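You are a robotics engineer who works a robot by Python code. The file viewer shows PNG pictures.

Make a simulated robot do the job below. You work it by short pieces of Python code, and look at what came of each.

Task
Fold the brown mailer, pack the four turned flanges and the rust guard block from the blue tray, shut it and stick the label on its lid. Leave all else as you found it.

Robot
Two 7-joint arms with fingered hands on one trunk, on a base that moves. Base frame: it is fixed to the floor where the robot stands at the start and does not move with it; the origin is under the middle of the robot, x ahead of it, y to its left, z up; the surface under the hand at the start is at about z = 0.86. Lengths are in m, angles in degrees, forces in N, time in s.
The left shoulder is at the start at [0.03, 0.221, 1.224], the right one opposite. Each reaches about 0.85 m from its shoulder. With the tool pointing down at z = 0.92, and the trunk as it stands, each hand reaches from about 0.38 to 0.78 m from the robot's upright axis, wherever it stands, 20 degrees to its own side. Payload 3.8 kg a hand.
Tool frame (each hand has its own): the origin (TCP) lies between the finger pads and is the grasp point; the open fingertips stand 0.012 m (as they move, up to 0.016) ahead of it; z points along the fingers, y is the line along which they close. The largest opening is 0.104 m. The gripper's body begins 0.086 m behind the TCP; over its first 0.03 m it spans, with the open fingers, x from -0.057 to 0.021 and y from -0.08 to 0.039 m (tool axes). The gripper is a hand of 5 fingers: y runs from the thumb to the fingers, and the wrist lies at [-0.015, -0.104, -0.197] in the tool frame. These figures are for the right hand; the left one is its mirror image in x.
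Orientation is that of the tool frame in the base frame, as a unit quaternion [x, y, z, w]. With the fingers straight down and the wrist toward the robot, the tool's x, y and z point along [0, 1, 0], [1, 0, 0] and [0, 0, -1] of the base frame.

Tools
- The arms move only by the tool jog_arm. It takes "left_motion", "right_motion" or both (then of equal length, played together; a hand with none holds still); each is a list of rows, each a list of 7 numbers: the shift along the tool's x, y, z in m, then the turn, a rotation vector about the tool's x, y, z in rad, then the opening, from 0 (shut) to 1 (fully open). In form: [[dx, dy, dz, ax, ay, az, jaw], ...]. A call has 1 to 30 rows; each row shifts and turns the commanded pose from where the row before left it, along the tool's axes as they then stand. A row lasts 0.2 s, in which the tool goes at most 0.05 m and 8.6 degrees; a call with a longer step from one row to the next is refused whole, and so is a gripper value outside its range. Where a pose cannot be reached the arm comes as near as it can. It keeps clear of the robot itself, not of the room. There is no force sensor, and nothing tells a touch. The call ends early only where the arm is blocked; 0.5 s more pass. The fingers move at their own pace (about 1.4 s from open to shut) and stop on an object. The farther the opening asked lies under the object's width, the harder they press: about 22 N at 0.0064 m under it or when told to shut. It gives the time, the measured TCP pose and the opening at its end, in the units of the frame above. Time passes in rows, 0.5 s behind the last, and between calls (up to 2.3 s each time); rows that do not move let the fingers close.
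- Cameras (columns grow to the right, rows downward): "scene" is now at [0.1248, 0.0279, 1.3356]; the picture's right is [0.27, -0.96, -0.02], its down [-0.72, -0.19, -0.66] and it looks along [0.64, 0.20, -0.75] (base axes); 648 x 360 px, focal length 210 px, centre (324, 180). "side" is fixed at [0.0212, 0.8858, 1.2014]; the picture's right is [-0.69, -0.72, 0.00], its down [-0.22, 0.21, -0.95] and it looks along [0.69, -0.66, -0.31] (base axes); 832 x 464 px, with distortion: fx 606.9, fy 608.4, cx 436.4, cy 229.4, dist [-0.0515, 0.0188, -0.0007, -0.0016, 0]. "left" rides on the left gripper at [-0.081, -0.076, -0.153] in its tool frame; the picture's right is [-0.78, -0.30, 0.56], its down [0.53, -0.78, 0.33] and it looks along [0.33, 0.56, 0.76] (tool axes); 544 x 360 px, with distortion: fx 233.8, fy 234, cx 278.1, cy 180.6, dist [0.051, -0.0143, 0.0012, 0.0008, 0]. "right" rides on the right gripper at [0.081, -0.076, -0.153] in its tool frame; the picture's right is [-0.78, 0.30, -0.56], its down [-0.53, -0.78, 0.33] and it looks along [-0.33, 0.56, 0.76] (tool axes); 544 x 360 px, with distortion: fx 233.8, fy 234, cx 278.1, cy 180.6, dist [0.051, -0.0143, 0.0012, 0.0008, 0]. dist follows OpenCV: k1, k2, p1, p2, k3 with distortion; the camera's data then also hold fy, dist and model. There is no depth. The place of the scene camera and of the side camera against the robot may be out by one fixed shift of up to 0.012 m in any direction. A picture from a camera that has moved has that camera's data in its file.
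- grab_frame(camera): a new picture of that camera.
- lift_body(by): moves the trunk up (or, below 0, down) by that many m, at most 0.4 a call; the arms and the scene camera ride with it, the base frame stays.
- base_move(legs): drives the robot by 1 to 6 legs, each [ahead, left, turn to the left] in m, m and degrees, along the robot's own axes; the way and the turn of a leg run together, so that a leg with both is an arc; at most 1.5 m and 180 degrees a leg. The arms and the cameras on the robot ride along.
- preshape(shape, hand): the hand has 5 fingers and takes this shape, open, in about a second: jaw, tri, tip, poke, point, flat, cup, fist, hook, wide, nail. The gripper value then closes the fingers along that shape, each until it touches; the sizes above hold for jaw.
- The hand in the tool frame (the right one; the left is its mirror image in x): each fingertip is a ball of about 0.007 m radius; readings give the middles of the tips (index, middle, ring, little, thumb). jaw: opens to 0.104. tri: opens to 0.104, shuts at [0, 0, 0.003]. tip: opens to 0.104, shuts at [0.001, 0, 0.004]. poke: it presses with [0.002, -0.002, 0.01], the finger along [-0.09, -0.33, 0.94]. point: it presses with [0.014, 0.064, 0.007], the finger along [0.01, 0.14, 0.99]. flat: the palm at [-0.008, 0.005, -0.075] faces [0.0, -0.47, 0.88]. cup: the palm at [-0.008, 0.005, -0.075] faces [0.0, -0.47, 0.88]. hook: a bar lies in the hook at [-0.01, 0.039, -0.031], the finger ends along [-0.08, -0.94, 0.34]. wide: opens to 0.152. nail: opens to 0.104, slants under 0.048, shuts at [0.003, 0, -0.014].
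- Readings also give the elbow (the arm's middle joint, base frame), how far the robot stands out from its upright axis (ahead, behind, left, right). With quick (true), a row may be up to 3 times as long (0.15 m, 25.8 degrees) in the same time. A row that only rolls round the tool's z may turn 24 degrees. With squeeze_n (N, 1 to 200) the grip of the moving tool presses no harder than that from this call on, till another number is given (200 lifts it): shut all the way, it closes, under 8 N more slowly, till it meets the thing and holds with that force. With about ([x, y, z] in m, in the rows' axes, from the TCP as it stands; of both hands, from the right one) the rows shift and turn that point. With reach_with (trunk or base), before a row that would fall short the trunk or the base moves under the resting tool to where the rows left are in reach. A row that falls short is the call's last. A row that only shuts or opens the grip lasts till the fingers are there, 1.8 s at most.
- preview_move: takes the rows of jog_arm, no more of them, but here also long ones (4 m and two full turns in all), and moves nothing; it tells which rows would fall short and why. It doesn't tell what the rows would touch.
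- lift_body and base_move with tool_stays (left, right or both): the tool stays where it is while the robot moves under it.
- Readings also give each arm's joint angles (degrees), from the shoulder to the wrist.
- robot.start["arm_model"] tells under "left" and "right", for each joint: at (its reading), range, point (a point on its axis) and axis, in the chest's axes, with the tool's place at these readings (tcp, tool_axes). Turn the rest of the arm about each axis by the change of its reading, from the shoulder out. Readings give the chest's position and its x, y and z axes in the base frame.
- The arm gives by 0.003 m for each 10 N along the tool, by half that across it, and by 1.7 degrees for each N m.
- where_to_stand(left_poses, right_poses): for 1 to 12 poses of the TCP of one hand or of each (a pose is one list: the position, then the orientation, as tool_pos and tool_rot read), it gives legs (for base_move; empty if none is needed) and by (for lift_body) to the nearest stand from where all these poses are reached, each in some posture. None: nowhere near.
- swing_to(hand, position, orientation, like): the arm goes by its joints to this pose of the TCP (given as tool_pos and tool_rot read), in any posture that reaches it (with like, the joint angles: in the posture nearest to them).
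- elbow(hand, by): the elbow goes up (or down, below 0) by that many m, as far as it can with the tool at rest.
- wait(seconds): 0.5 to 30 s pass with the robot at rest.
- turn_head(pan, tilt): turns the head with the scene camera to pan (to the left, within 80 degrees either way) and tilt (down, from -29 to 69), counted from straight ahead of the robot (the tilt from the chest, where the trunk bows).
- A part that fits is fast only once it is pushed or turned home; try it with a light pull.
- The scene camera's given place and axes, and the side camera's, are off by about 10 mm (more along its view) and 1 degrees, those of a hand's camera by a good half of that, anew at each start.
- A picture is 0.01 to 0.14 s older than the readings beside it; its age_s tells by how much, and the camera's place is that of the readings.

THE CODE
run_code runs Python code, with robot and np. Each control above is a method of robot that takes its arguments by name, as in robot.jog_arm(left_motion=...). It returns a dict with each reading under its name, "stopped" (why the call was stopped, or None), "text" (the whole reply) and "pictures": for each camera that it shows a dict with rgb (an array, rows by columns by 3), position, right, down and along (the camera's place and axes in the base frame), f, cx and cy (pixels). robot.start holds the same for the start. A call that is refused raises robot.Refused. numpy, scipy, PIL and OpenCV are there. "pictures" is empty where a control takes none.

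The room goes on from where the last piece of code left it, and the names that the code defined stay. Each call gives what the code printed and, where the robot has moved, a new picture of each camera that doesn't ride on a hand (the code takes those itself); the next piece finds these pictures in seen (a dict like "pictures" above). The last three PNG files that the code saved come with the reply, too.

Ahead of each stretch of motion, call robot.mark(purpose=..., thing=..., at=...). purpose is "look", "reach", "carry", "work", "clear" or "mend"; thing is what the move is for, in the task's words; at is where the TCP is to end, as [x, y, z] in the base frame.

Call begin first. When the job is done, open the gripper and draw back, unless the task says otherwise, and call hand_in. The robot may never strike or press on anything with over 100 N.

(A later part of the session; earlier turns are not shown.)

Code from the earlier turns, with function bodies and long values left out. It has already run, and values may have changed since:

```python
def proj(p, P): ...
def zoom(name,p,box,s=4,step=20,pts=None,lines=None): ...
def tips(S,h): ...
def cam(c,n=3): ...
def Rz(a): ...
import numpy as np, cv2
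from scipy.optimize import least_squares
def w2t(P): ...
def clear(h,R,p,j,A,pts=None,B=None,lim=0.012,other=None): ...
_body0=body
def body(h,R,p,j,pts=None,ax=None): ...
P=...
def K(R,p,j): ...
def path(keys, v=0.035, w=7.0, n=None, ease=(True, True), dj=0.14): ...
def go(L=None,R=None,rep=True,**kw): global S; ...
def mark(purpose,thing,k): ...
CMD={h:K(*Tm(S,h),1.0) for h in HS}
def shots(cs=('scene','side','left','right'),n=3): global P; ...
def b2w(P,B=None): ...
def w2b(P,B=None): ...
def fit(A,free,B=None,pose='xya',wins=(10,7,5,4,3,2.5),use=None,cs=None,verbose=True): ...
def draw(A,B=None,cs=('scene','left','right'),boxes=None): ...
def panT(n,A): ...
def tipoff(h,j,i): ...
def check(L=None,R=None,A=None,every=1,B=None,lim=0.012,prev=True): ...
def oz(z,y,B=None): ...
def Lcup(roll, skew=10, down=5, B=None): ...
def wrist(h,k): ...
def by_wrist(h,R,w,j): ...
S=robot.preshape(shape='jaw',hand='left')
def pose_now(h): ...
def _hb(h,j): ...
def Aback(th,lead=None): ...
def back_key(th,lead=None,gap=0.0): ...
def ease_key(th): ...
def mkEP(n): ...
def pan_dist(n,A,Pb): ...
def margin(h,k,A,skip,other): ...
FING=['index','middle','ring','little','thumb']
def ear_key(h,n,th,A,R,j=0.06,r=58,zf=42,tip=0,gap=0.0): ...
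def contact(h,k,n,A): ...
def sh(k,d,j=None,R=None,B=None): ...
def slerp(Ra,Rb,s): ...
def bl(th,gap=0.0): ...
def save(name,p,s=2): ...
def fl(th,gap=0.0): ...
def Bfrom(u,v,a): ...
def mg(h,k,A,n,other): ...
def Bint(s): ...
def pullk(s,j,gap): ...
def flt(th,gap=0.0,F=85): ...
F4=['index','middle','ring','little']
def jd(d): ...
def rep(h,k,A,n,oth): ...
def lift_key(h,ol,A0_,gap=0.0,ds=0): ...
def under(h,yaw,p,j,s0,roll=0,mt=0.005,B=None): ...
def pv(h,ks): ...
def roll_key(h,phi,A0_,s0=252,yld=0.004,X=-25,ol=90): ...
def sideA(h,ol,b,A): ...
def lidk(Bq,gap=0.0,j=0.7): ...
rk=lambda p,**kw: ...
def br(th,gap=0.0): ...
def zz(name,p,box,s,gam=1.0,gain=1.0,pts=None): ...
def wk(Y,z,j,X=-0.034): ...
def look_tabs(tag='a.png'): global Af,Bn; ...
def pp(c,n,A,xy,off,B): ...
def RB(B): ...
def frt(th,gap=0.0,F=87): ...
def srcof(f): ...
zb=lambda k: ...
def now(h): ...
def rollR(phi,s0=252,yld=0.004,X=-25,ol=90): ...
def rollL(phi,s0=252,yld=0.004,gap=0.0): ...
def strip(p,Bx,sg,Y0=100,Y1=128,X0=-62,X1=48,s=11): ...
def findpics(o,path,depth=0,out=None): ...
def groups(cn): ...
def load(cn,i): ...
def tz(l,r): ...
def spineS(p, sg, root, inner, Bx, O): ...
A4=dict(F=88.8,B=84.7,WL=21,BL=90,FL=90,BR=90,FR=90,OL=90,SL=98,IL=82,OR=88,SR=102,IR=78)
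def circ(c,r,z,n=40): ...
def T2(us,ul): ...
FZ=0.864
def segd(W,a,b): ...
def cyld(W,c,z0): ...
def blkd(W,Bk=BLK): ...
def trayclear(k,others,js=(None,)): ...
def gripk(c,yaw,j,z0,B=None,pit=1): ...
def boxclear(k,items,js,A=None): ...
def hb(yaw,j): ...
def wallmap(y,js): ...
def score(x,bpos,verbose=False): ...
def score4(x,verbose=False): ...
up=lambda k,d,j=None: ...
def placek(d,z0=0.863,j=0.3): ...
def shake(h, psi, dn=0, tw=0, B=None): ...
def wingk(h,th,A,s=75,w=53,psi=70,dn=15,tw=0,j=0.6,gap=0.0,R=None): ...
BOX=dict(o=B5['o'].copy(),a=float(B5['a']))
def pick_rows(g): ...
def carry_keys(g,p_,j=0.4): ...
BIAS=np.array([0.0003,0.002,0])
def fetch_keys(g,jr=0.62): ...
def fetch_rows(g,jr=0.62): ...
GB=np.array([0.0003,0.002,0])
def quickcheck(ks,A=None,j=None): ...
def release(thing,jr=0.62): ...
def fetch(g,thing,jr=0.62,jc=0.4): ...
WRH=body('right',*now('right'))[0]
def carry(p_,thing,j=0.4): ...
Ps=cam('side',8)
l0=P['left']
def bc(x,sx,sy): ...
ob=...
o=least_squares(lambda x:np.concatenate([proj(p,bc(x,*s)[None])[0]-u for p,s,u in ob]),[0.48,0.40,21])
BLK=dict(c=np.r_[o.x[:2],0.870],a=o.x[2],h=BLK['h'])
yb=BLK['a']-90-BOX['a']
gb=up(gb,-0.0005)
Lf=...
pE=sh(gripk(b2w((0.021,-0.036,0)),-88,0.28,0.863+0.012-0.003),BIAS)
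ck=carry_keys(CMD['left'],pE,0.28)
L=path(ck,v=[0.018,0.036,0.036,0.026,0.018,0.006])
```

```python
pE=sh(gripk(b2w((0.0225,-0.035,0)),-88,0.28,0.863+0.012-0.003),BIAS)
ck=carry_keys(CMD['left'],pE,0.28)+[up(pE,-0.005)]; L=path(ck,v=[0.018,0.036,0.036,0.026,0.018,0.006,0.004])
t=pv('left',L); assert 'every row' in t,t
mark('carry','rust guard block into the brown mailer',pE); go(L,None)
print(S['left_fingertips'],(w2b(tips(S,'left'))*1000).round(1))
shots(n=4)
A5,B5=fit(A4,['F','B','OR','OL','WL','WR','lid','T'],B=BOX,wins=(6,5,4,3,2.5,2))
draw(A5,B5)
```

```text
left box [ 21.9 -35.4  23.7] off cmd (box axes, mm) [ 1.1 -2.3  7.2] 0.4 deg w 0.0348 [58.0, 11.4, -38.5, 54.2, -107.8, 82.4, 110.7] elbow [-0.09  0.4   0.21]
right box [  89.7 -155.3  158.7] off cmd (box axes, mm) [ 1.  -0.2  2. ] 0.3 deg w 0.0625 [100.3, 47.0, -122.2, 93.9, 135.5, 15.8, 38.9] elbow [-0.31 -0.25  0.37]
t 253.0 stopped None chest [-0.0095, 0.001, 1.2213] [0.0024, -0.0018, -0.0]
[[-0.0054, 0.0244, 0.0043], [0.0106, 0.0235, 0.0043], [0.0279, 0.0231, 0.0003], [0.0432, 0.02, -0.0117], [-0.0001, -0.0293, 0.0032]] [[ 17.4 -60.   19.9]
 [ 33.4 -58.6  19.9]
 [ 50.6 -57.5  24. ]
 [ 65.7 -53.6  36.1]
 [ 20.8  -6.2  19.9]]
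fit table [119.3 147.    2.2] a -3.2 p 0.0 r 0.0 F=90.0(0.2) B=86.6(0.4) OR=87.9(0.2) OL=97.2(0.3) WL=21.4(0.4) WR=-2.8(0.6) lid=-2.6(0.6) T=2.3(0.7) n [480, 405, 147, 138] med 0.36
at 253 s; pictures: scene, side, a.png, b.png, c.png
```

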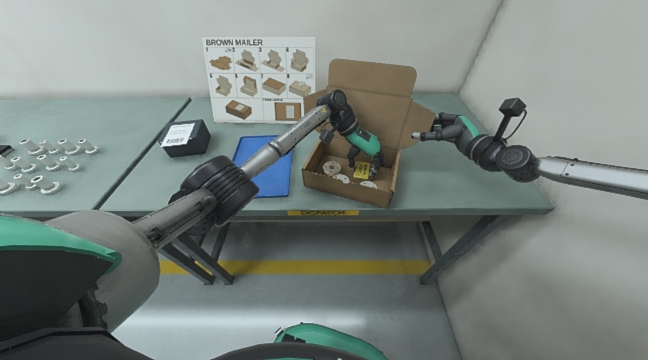

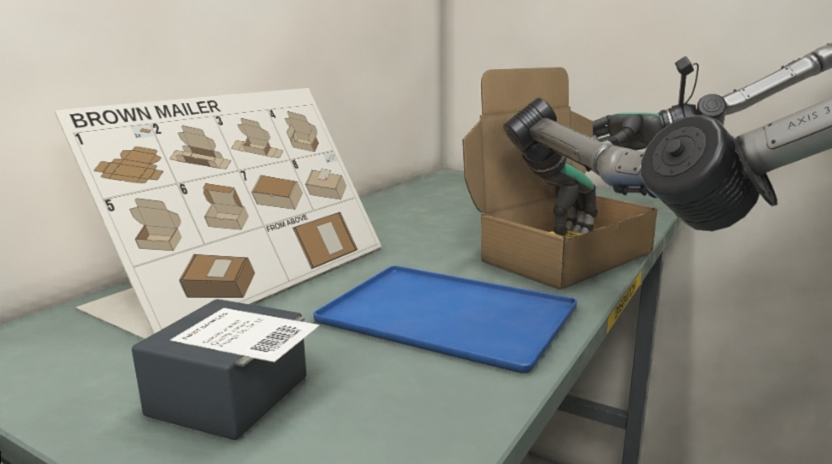

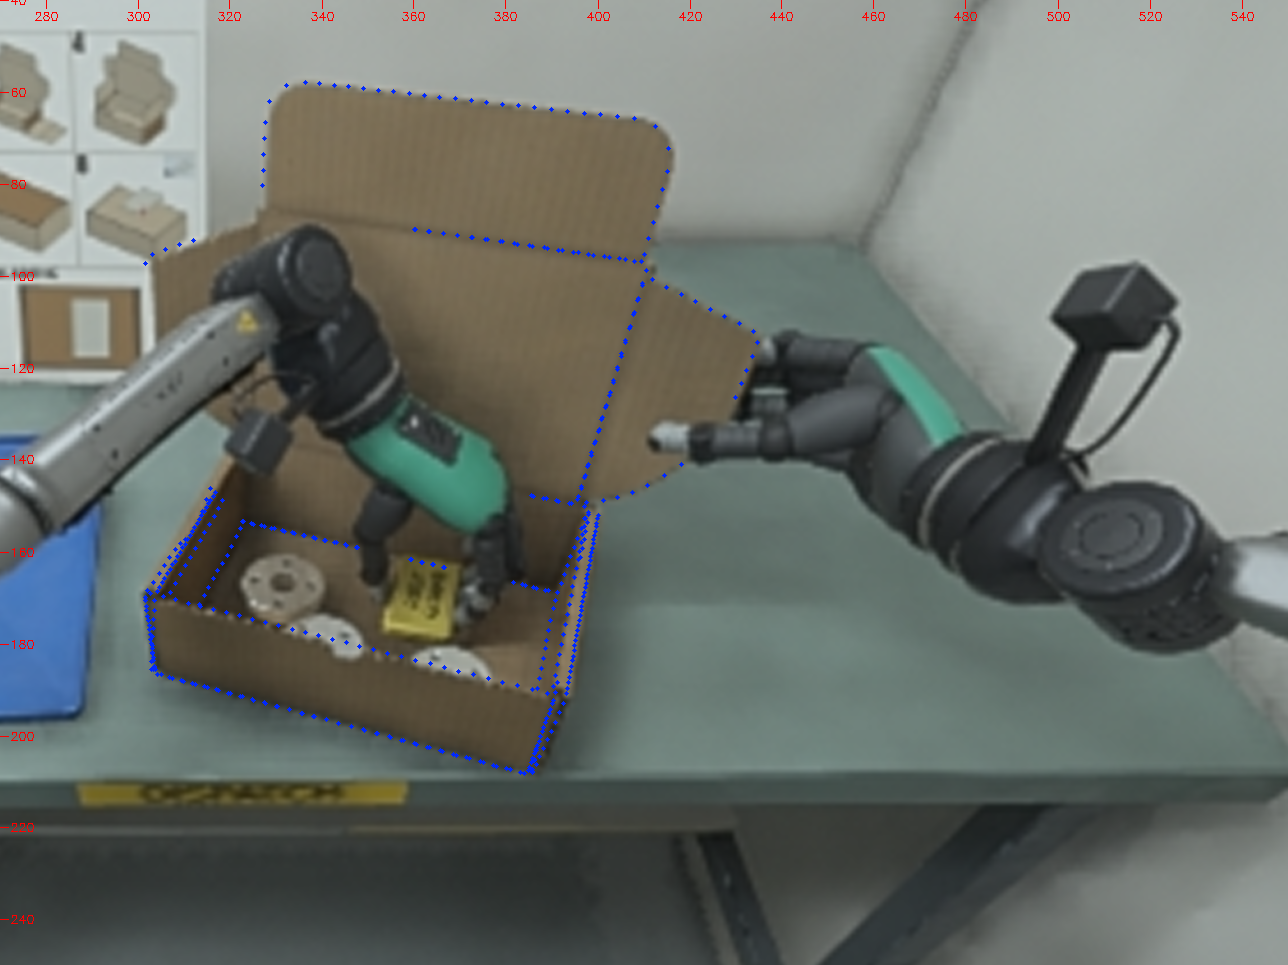

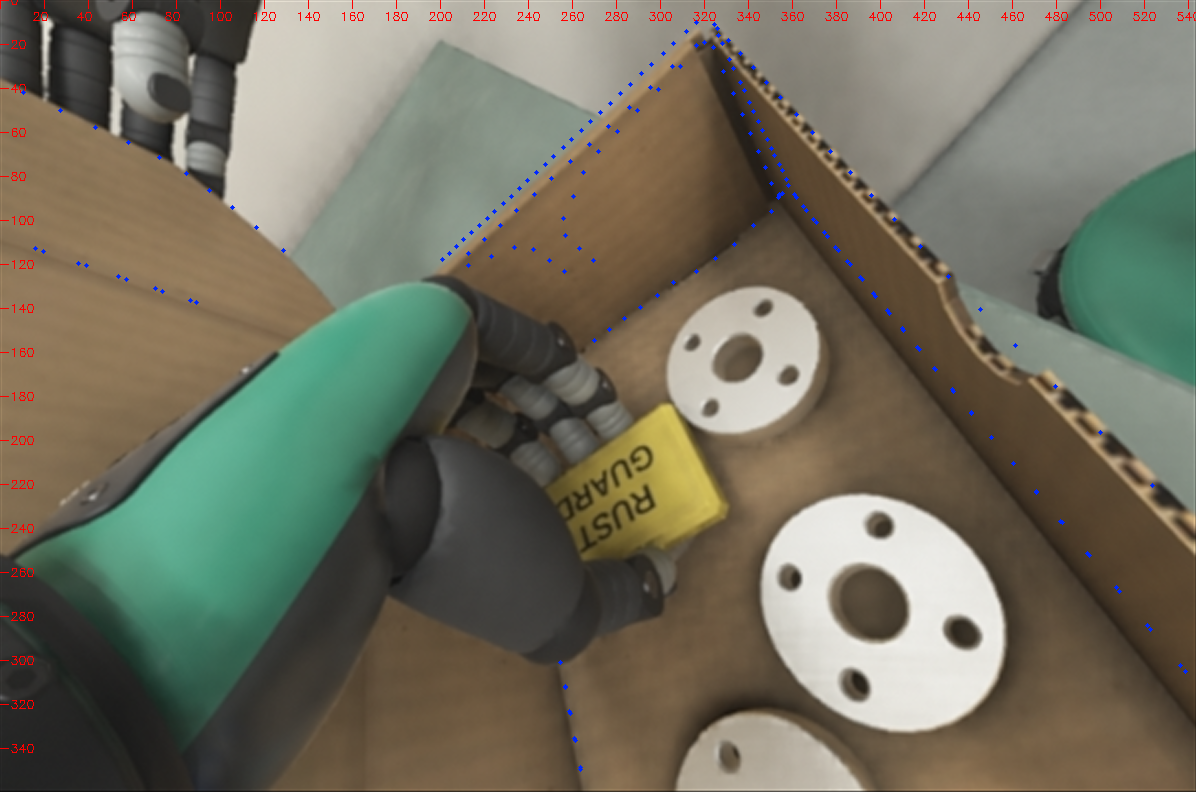

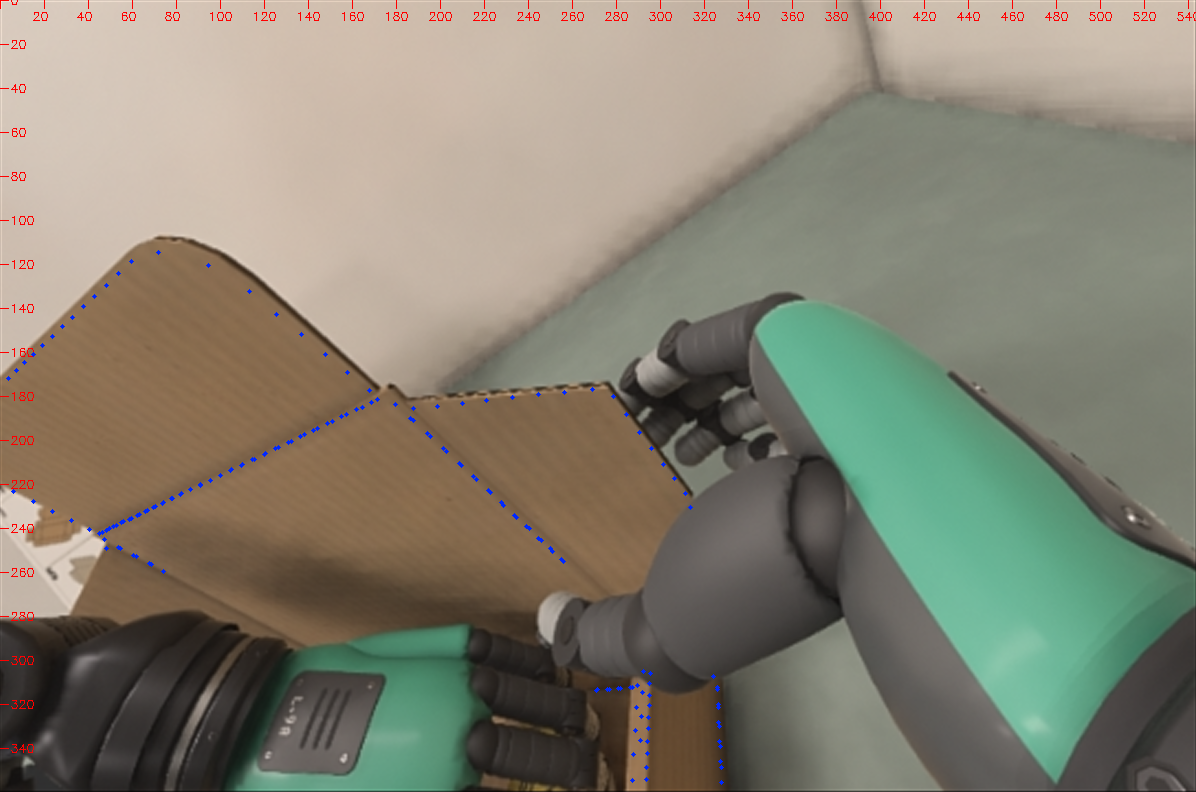

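```python
BOX=dict(o=B5['o'].copy(),a=-3.3); A4.update(B=84.6,OR=87.5,WL=21.5,F=89)
WLH=body('left',*now('left'))[0]
def wr(th,Bq=None,gap=0.0,j=None):
    A=dict(A4); A['B']=np.interp(th,[0,12,60,95],[84.6,90,90,88]) if Bq is None else Bq
    k,A=wingk('right',th,A,s=75,w=np.interp(th,[0,40],[50,53]),psi=np.interp(th,[0,95],[78,72]),dn=20,j=np.interp(th,[0,95],[0.6,0.55]) if j is None else j,gap=gap)
    return sh(k,(-0.001,0.0015,-0.002)),A
for th in (0,12,30,50,70,85,97):
    k,A=wr(th); rep('right',k,A,'WR',WLH); print('    L',clear('left',*now('left'),A,None,None,0.02))
ks=[CMD['right']]+[wr(t)[0] for t in (0,12,30,50,70,85,97)]
Rr=path(ks,v=[0.008,0.009,0.012,0.012,0.012,0.012,0.010]); print(len(Rr),pv('right',Rr))
```

```text
[  72. -152.  156.] j0.60 ('index', array([ 252., -178.])) WR/index -1
    L table/thumb_tip 15, base/thumb_tip 13, B/little_tip 10, lid/little 11
[  41. -153.  159.] j0.59 ('index', array([ 252., -180.])) WR/index -1
    L table/thumb_tip 15, base/thumb_tip 13, B/little 4, lid/palm 0, T/wrist 2, WL/wrist 15
[  25. -151.  159.] j0.58 ('index_tip', array([ 244., -158.])) WR/index_tip -2
    L table/thumb_tip 15, base/thumb_tip 13, B/little 4, lid/palm 0, T/wrist 2, WL/wrist 15
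[  10. -143.  159.] j0.57 ('index_tip', array([ 244., -160.])) WR/index_tip -2
    L table/thumb_tip 15, base/thumb_tip 13, B/little 4, lid/palm 0, T/wrist 2, WL/wrist 15
[  -0. -129.  159.] j0.56 ('index_tip', array([ 244., -162.])) WR/index_tip -2
    L table/thumb_tip 15, base/thumb_tip 13, B/little 5, lid/palm 2, T/wrist 4, WL/wrist 17
[  -4. -117.  160.] j0.56 ('index_tip', array([ 244., -164.])) WR/index_tip -2
    L table/thumb_tip 15, base/thumb_tip 13, B/little 6, lid/palm 3, T/wrist 8, WL/wrist 19
[  -4. -105.  160.] j0.55 ('index_tip', array([ 244., -165.])) WR/index_tip -1
    L table/thumb_tip 15, base/thumb_tip 13, B/little 6, lid/palm 4, T/wrist 10
14 every row is in reach
at 253 s; pictures: scene, side
```

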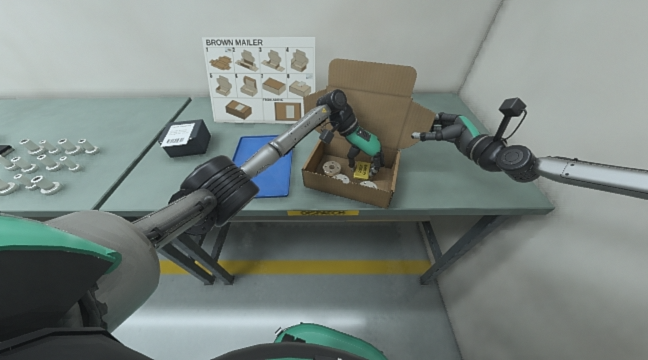

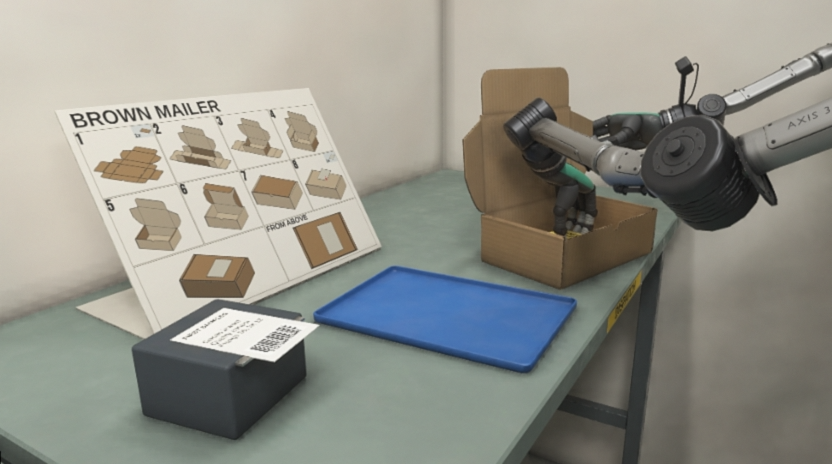

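```python
ks=[CMD['right']]+[wr(t)[0] for t in (0,12,30,50,65)]
Rr=path(ks,v=[0.009,0.010,0.012,0.012,0.012])
mark('work',"right wing of the brown mailer's lid (fold in)",Rr[-1]); go(None,Rr)
shots(n=4)
A5,B5=fit(wr(60)[1],['B','WL','WR','lid','T'],B=BOX)
draw(A5,B5)
```

```text
left box [ 22.3 -36.   23.6] off cmd (box axes, mm) [ 1.3 -2.7  7.1] 0.4 deg w 0.0348 [57.9, 11.4, -38.5, 54.5, -107.8, 82.4, 110.7] elbow [-0.09  0.4   0.2 ]
right box [   2.8 -136.2  159.8] off cmd (box axes, mm) [ 1.3 -3.   1. ] 0.4 deg w 0.0602 [110.2, 50.0, -134.0, 115.7, 152.3, 33.0, 24.2] elbow [-0.33 -0.26  0.4 ]
t 255.7 stopped None chest [-0.0091, 0.0009, 1.2212] [0.0024, -0.0018, -0.0]
fit table [119.4 146.1   2.2] a -3.5 p 0.0 r 0.0 B=88.8(0.4) WL=23.4(0.4) WR=61.4(0.4) lid=5.4(0.6) T=3.5(0.7) n [443, 382, 157, 187] med 0.55
at 256 s; pictures: scene, side, a.png, b.png, c.png
```

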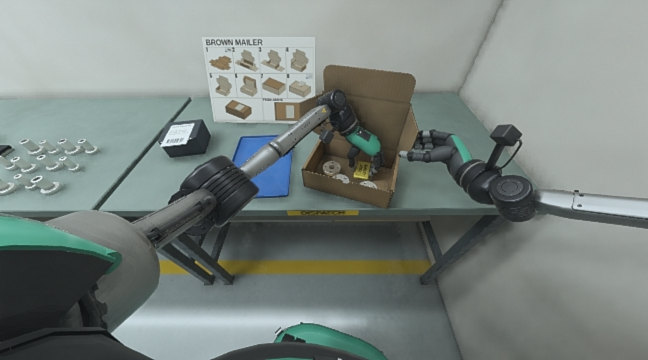

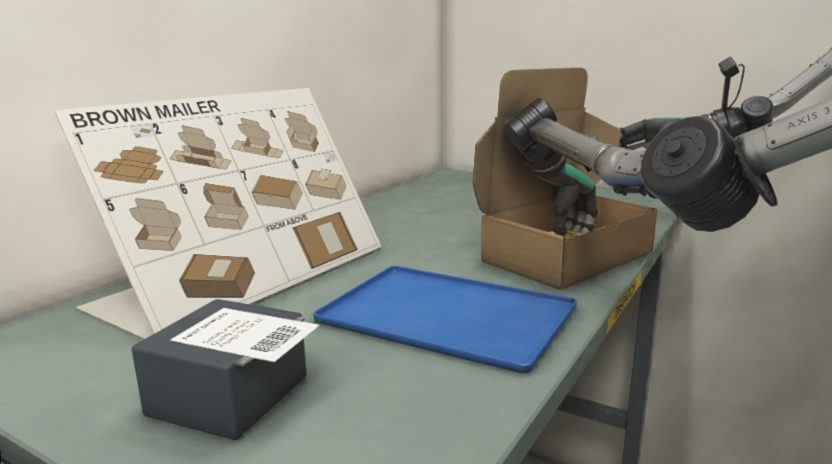

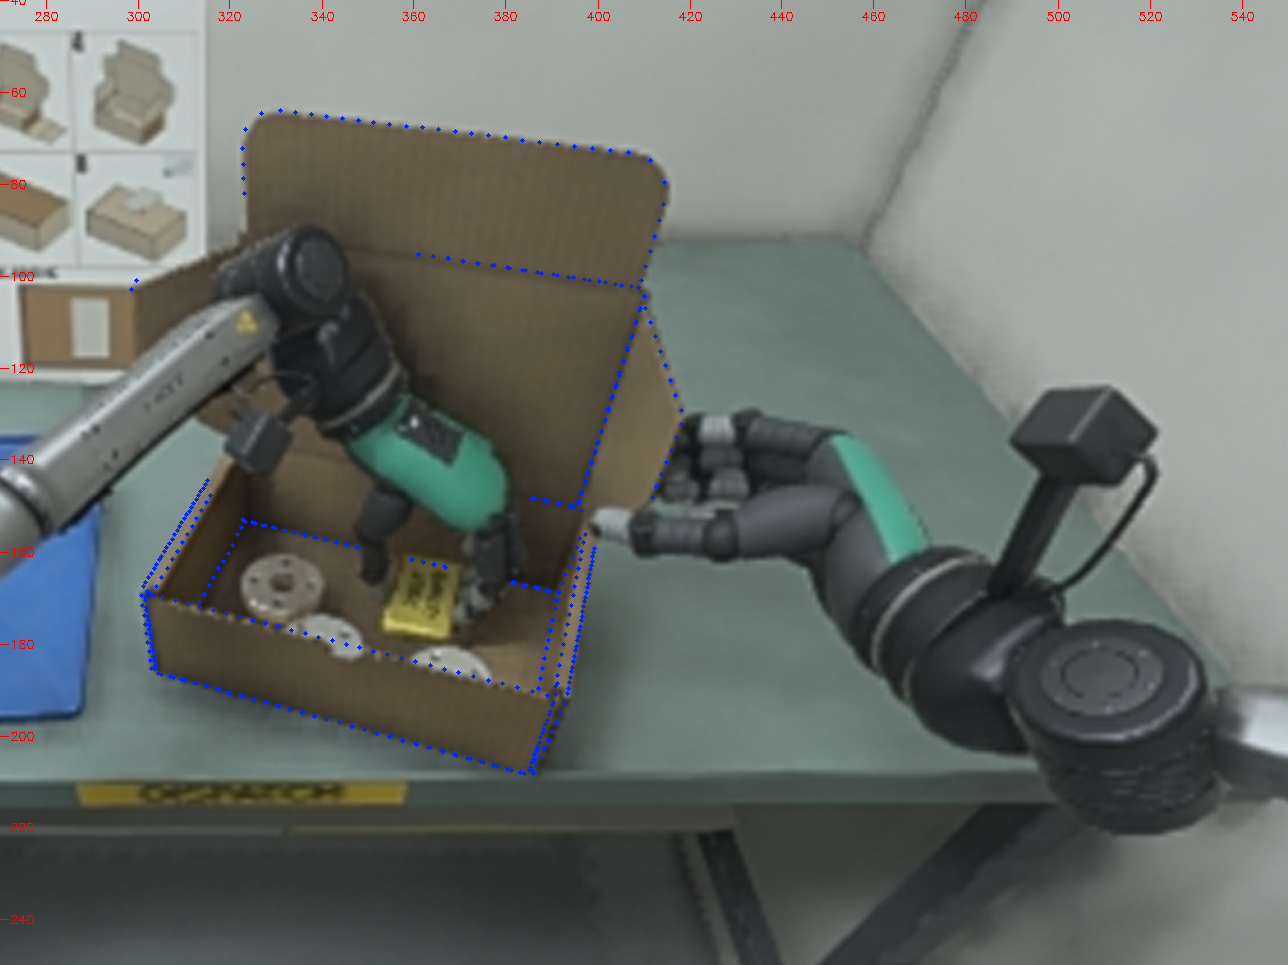

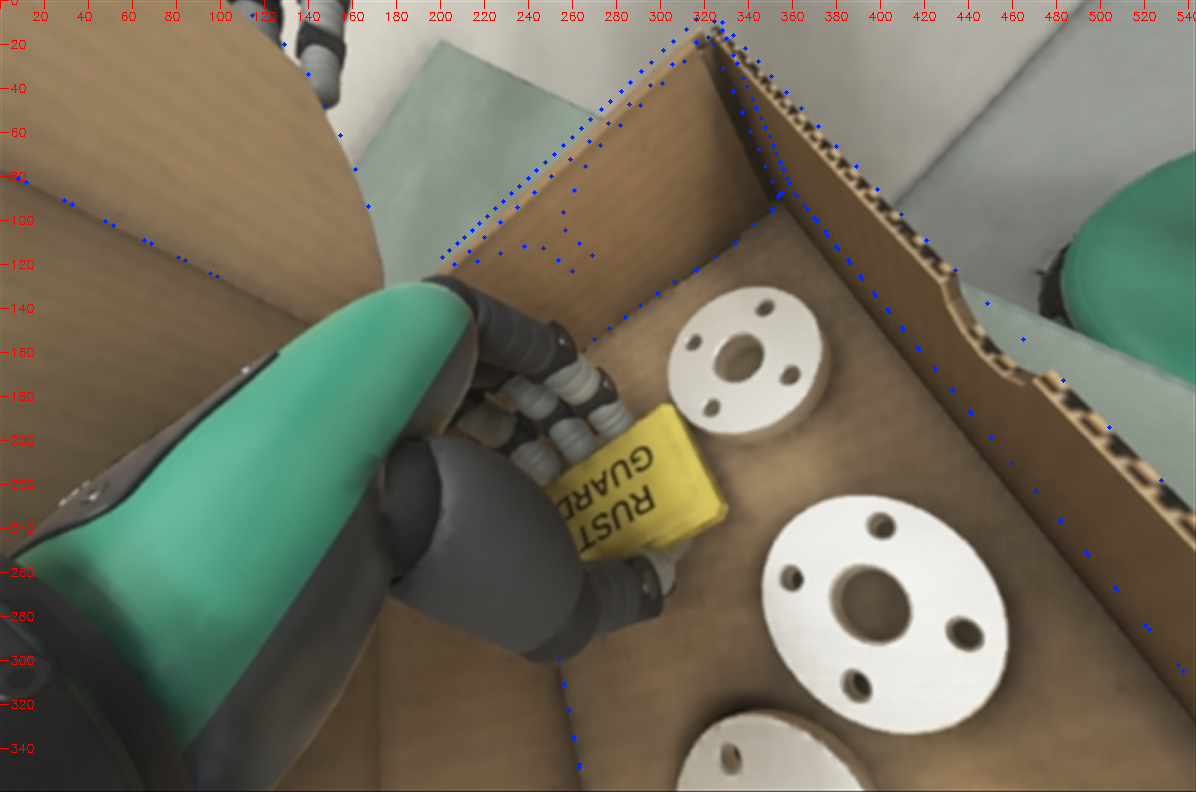

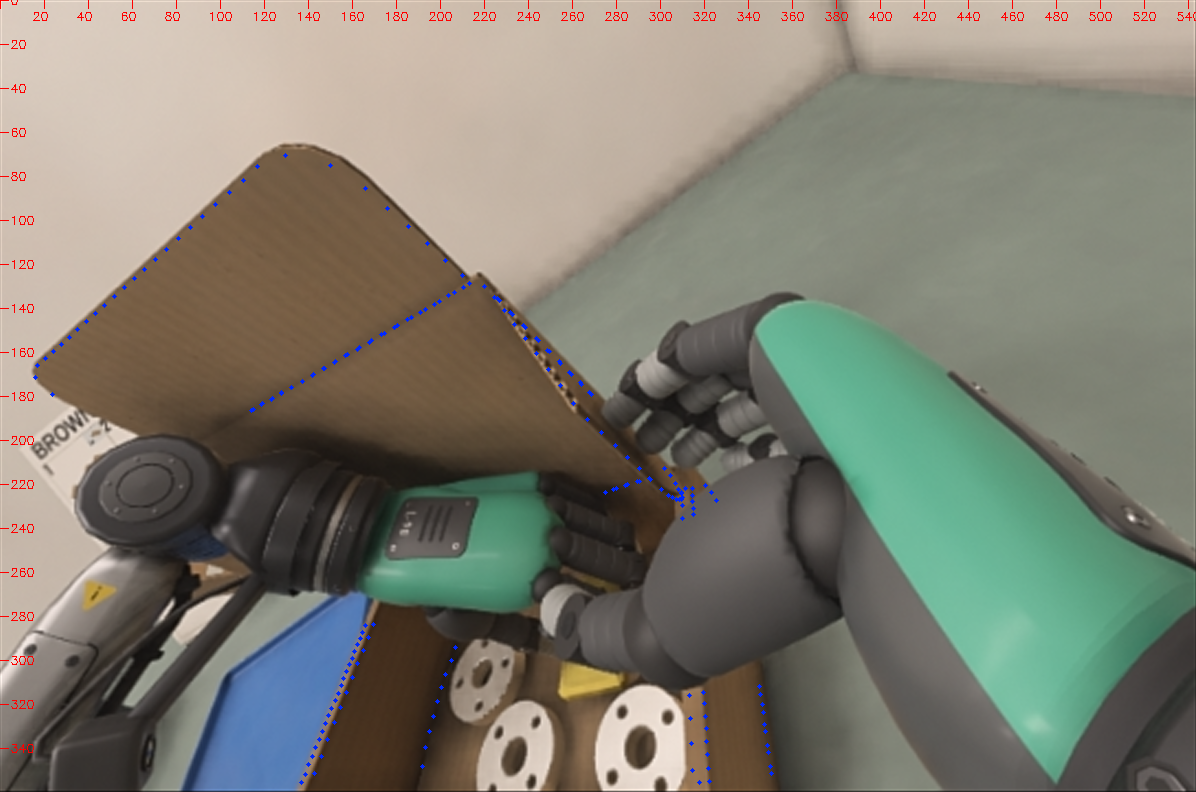

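```python
ks=[CMD['right']]+[sh(wr(t,Bq=b_)[0],(0,0.002,0)) for t,b_ in ((80,88.5),(99,87))]
Rr=path(ks,v=0.010)
mark('work',"right wing of the brown mailer's lid (fold in)",Rr[-1]); go(None,Rr)
shots(n=4)
A5,B5=fit(wr(97)[1],['B','WL','WR','lid','T'],B=BOX)
draw(A5,B5)
```

```text
left box [ 22.4 -35.9  23.6] off cmd (box axes, mm) [ 1.4 -2.6  7.1] 0.4 deg w 0.0348 [58.0, 11.4, -38.5, 54.3, -107.8, 82.4, 110.7] elbow [-0.09  0.4   0.21]
right box [  -3.  -103.   163.6] off cmd (box axes, mm) [-1.2 -1.5  2.4] 0.1 deg w 0.0567 [110.0, 43.7, -133.0, 116.3, 159.7, 39.5, 21.5] elbow [-0.3  -0.24  0.4 ]
t 257.6 stopped None chest [-0.0093, 0.0007, 1.2212] [0.0024, -0.0018, -0.0]
fit table [119.5 146.5   2.2] a -3.3 p 0.0 r 0.0 B=92.9(0.4) WL=20.7(0.4) WR=91.7(0.7) lid=-1.9(0.6) T=2.5(0.7) n [415, 380, 148, 140] med 0.47
at 258 s; pictures: scene, side, a.png, b.png, c.png
```

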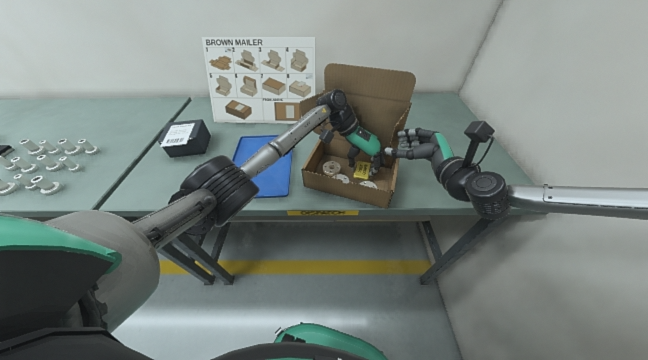

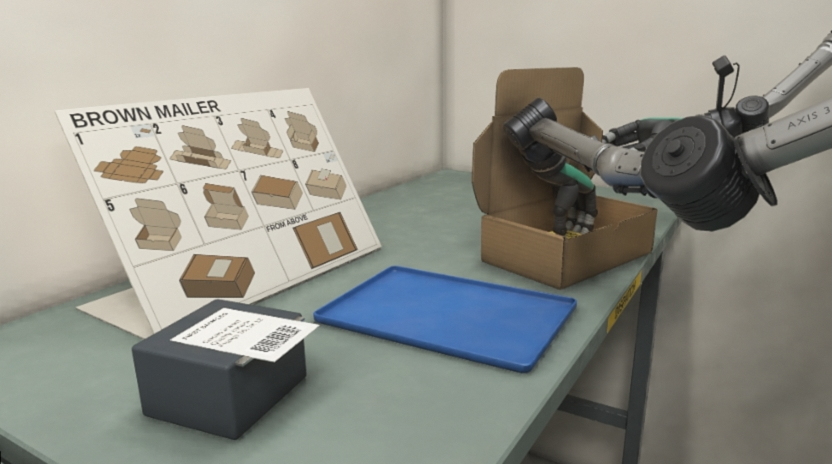

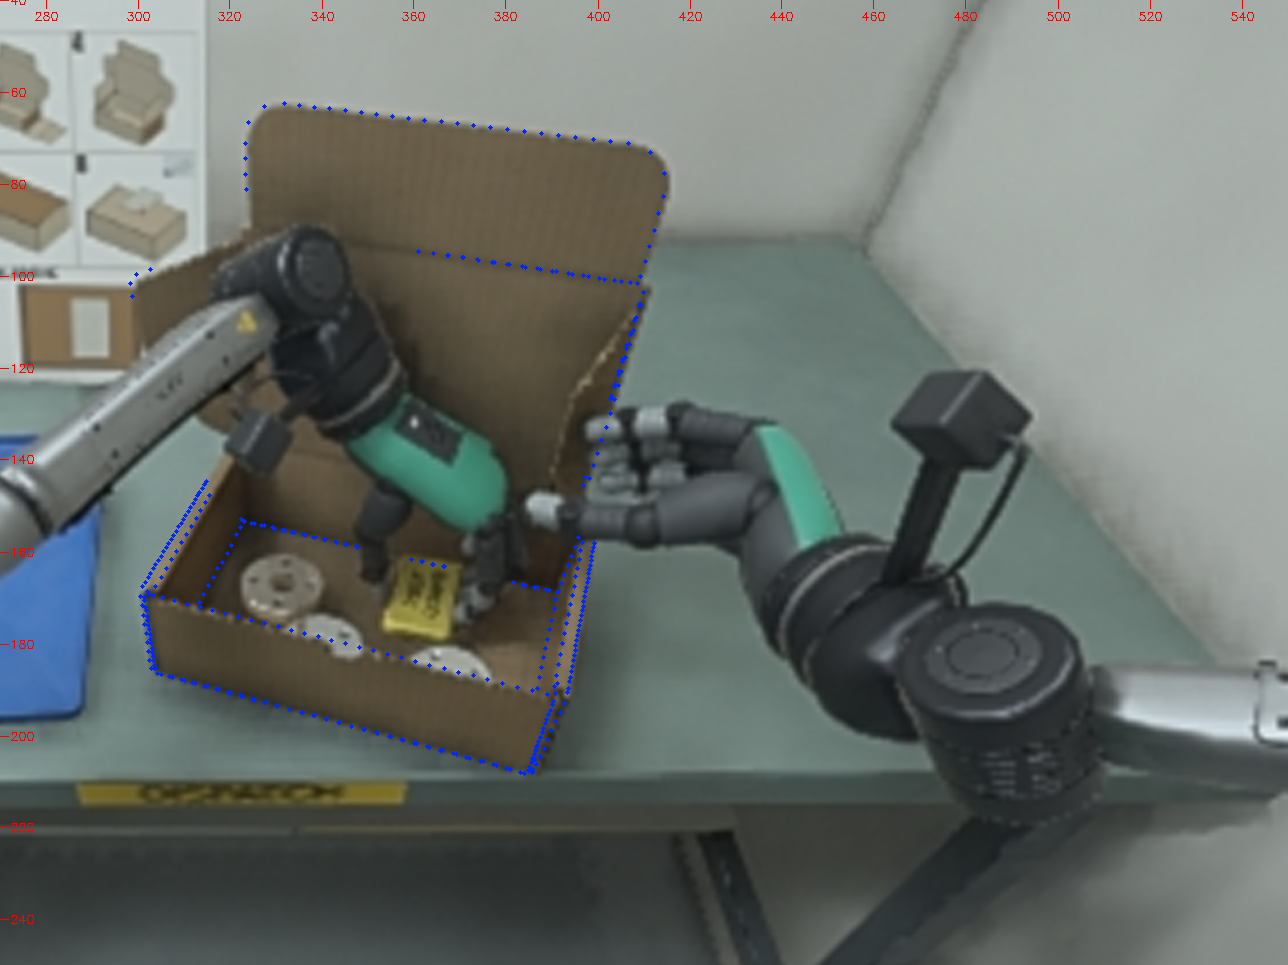

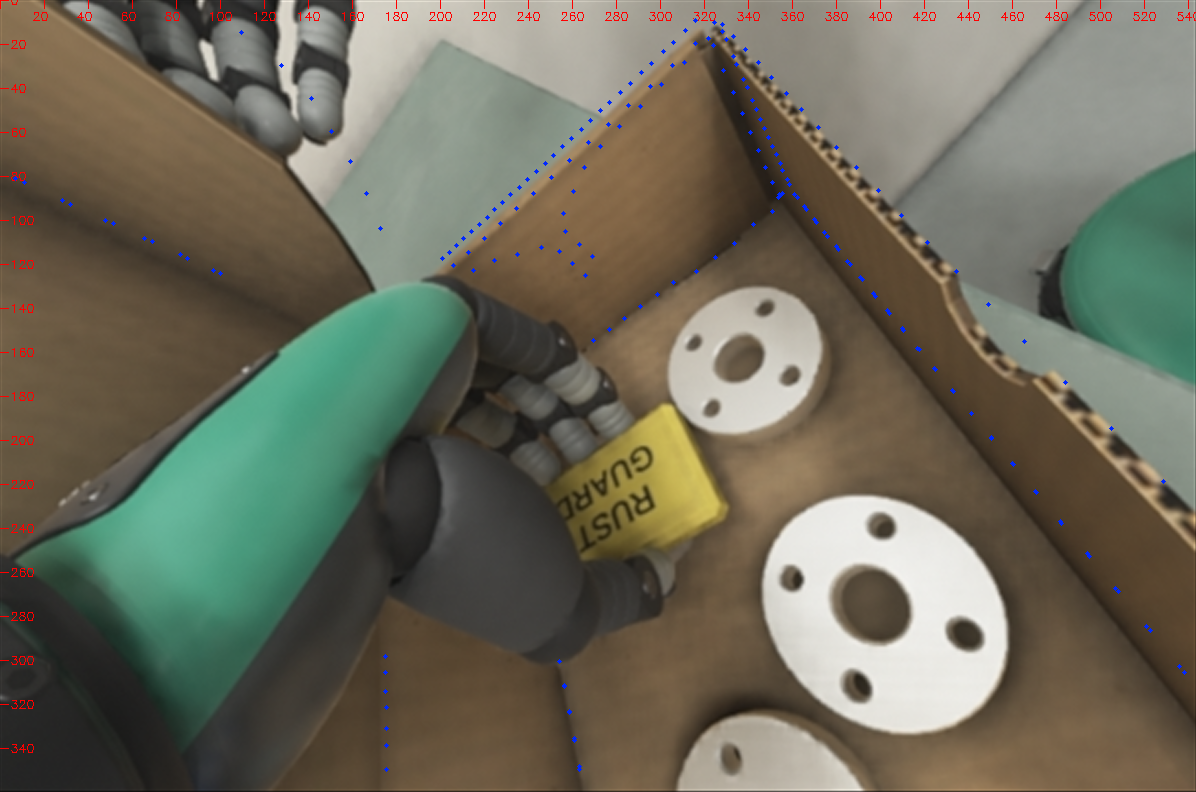

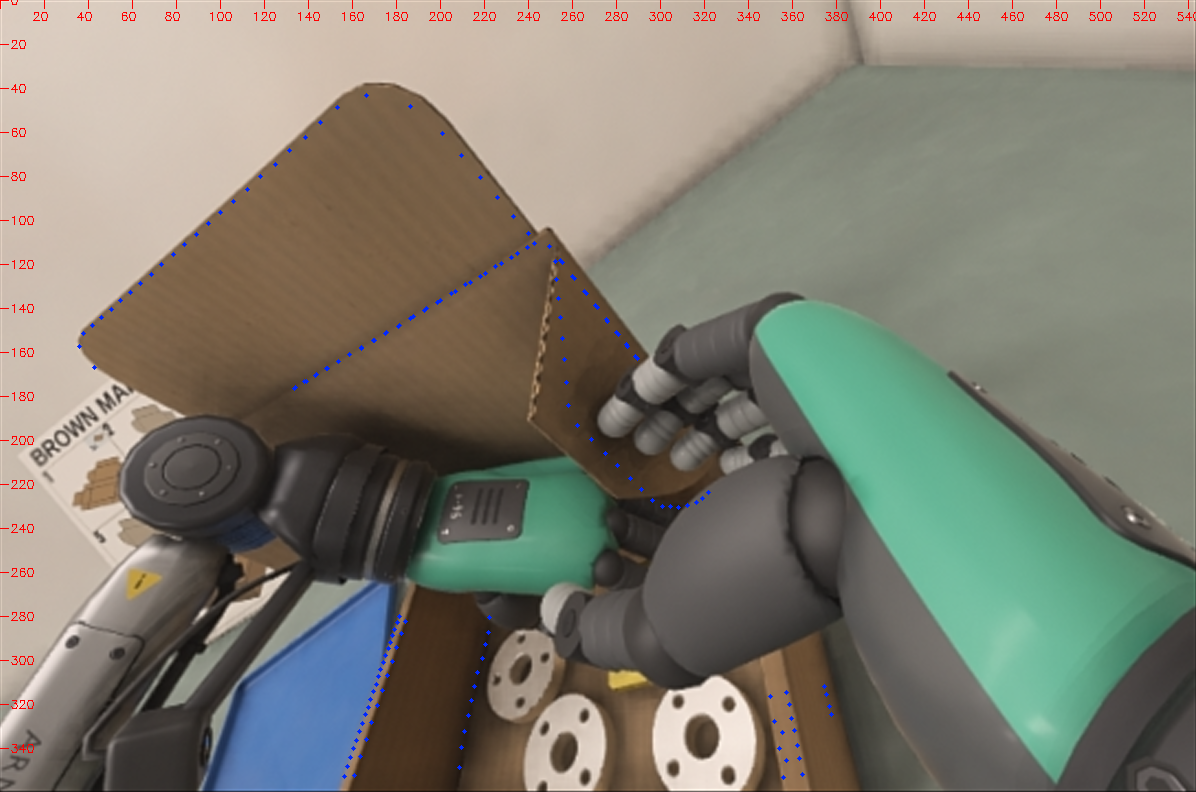

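```python
import inspect
shots()
from PIL import Image
def sv(name,rgb,s=1):
    im=Image.fromarray(np.clip(rgb,0,255).astype(np.uint8))
    if s!=1: im=im.resize((int(im.width*s),int(im.height*s)),Image.LANCZOS)
    im.save(name)
sv('a_scene.png',P['scene']['rgb'],2); sv('a_side.png',P['side']['rgb'],1.5)
sv('a_hands.png',np.concatenate([P['left']['rgb'],P['right']['rgb']],1),1.3)
```

```text
at 258 s; pictures: a_scene.png, a_side.png, a_hands.png
```

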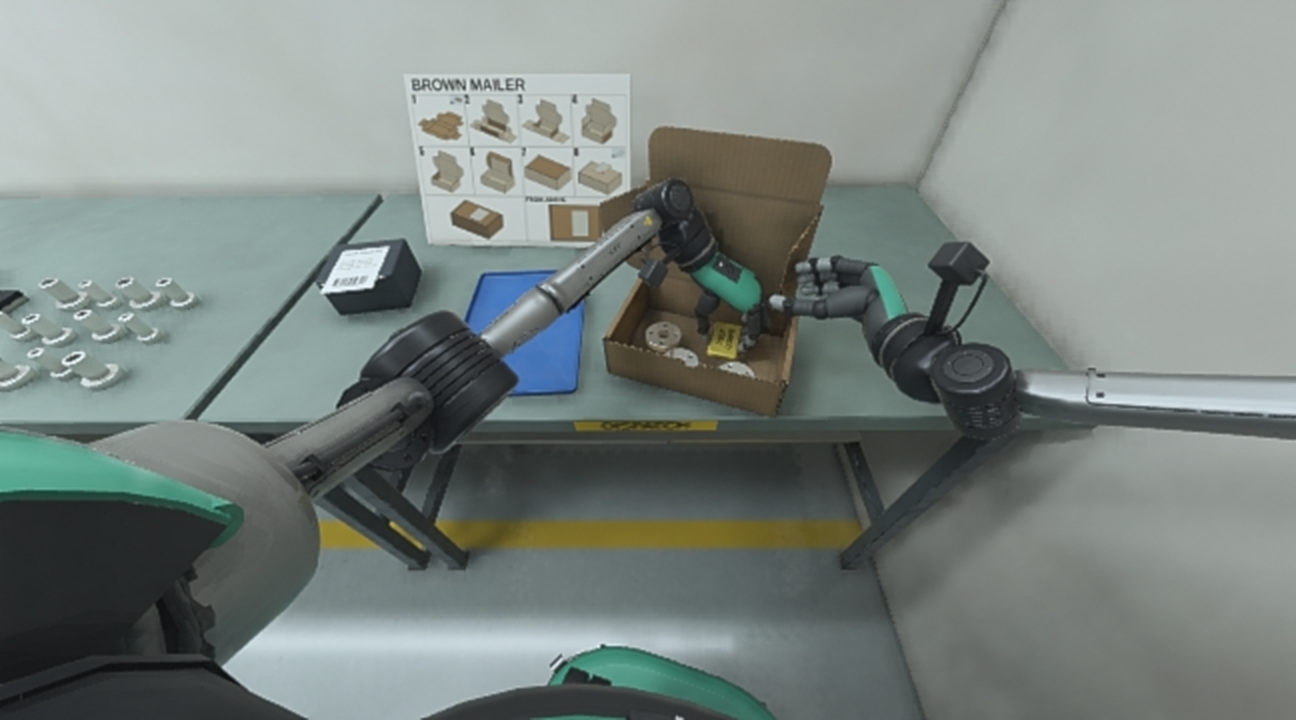

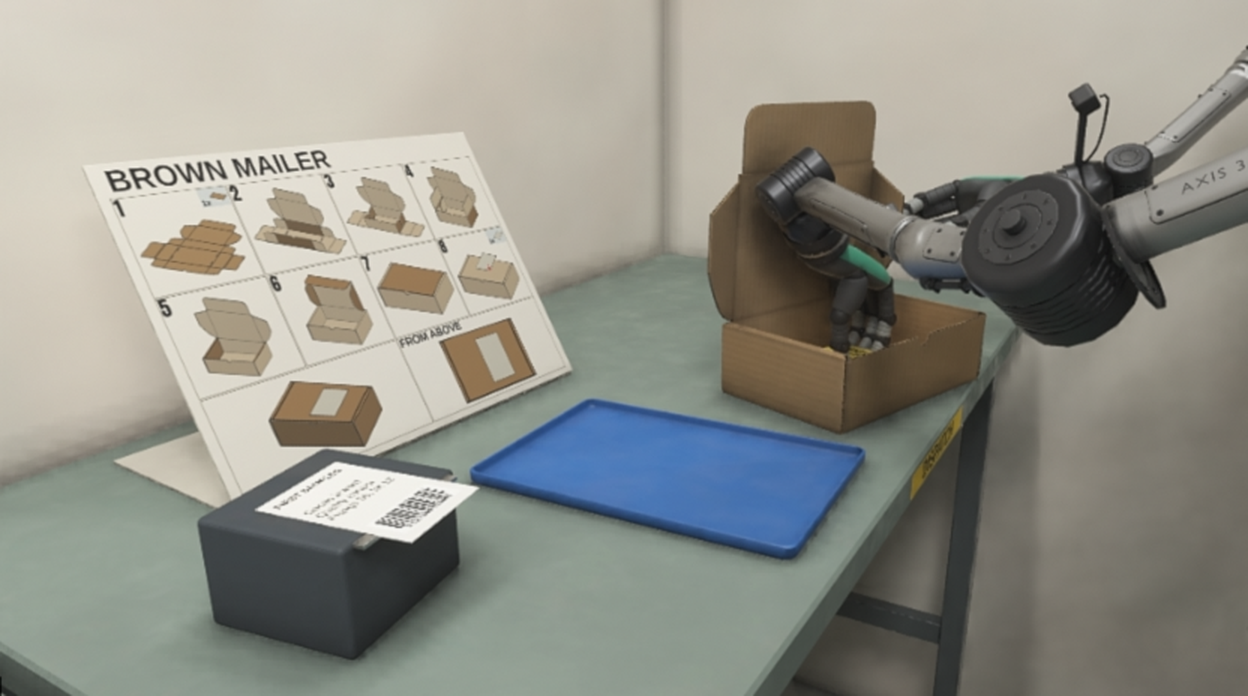

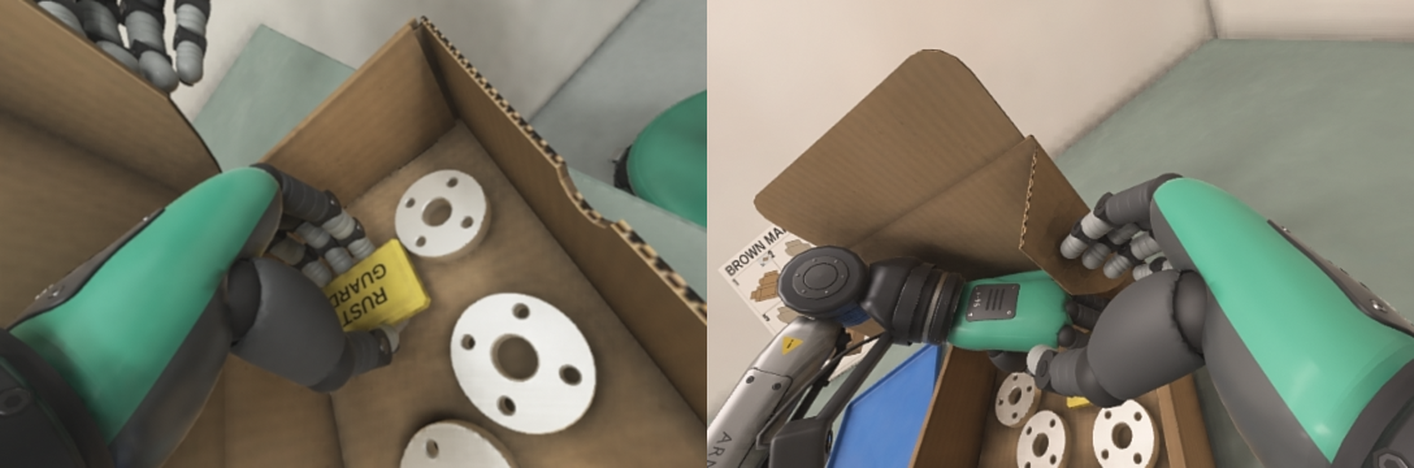

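```python
print(type(FING), F4)
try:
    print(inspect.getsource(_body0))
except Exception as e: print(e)
np.set_printoptions(suppress=True,linewidth=200)
for j in (0.0,0.3,0.6,0.8,1.0):
    W,lab=body('right',np.eye(3),np.zeros(3),j)
    print('j',j,len(W))
    for nm in sorted(set(lab)):
        idx=[i for i,l in enumerate(lab) if l==nm]
        if j in(0.6,1.0) or nm.startswith(('ind','thu')):
            print('  ',nm,(W[idx]*1000).round(0).astype(int).tolist()[:14])
print(S['text'])
```

```text
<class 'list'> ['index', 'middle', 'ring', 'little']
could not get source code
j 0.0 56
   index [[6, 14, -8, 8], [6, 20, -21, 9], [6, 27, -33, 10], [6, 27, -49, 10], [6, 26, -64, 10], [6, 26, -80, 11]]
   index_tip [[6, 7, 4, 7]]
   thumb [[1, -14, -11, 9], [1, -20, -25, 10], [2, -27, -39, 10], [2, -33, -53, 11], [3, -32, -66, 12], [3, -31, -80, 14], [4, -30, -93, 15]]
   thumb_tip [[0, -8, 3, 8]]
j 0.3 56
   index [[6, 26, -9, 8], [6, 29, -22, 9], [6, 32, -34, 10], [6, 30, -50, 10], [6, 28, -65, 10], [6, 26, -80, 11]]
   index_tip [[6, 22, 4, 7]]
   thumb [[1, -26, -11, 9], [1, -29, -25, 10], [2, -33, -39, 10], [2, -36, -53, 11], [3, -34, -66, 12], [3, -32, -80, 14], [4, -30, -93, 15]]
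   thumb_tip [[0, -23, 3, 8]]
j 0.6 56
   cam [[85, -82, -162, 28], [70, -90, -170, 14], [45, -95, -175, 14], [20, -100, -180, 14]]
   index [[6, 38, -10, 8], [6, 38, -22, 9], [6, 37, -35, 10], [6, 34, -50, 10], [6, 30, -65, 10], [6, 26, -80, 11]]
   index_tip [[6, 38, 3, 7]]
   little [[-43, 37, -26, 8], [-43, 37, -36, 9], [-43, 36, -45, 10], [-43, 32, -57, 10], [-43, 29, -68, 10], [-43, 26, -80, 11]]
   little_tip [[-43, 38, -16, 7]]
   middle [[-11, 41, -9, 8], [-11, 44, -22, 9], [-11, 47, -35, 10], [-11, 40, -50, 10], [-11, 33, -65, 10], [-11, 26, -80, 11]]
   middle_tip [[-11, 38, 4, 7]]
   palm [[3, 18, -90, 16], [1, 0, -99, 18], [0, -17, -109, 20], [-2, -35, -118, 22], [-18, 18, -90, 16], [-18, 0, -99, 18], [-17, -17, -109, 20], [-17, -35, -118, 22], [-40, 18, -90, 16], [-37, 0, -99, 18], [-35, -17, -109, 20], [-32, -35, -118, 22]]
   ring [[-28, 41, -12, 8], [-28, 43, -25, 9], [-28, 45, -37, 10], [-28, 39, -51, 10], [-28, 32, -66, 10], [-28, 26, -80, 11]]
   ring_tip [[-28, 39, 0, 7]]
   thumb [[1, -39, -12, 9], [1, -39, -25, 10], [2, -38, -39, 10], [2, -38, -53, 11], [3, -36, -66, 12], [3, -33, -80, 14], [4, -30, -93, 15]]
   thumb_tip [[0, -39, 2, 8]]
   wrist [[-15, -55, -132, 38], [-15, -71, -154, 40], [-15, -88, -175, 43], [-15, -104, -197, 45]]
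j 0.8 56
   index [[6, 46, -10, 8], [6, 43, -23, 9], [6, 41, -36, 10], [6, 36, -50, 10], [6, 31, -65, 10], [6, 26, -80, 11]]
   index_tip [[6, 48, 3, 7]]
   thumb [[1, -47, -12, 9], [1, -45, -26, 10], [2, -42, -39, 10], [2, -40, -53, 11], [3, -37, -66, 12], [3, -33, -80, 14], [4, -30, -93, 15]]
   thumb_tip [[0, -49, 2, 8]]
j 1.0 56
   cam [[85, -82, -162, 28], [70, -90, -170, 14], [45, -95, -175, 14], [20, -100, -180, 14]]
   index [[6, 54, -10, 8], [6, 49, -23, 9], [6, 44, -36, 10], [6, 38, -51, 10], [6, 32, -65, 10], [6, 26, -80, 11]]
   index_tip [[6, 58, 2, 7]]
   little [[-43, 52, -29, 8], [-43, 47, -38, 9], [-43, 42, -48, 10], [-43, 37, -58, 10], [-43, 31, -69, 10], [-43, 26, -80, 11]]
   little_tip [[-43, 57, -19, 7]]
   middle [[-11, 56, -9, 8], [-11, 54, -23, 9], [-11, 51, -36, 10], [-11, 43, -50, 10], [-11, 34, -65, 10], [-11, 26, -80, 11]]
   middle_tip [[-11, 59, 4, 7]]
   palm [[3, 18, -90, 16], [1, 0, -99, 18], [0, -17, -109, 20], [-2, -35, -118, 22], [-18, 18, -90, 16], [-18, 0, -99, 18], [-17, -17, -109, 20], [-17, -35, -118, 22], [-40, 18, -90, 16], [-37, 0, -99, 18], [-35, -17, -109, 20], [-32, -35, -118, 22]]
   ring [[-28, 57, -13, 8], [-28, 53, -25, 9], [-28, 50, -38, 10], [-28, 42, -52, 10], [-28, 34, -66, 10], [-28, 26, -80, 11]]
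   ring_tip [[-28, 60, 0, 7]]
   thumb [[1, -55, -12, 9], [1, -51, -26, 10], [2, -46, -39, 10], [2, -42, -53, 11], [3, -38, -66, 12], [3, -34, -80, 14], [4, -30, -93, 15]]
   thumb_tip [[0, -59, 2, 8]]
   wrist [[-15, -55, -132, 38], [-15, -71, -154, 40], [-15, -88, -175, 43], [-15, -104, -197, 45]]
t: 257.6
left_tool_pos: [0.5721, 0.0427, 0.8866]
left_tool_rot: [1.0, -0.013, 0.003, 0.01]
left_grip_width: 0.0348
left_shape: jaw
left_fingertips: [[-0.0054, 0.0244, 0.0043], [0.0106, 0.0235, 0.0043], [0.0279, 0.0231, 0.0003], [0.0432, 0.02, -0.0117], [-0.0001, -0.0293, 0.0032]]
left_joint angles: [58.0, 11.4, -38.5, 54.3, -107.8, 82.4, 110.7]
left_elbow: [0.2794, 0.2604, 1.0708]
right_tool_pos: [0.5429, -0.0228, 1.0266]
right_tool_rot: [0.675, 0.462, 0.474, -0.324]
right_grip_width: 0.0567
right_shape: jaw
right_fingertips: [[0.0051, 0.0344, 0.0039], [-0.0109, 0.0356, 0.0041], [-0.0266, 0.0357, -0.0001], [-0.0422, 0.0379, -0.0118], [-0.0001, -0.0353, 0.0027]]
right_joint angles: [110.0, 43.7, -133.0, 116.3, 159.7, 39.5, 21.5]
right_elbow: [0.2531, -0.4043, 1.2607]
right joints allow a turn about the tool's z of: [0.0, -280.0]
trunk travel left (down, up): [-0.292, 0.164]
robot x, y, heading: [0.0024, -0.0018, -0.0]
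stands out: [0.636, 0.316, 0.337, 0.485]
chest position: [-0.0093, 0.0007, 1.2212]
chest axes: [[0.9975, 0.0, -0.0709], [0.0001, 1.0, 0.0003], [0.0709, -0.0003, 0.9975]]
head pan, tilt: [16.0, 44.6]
at 258 s; pictures: none, as the robot has not moved
```

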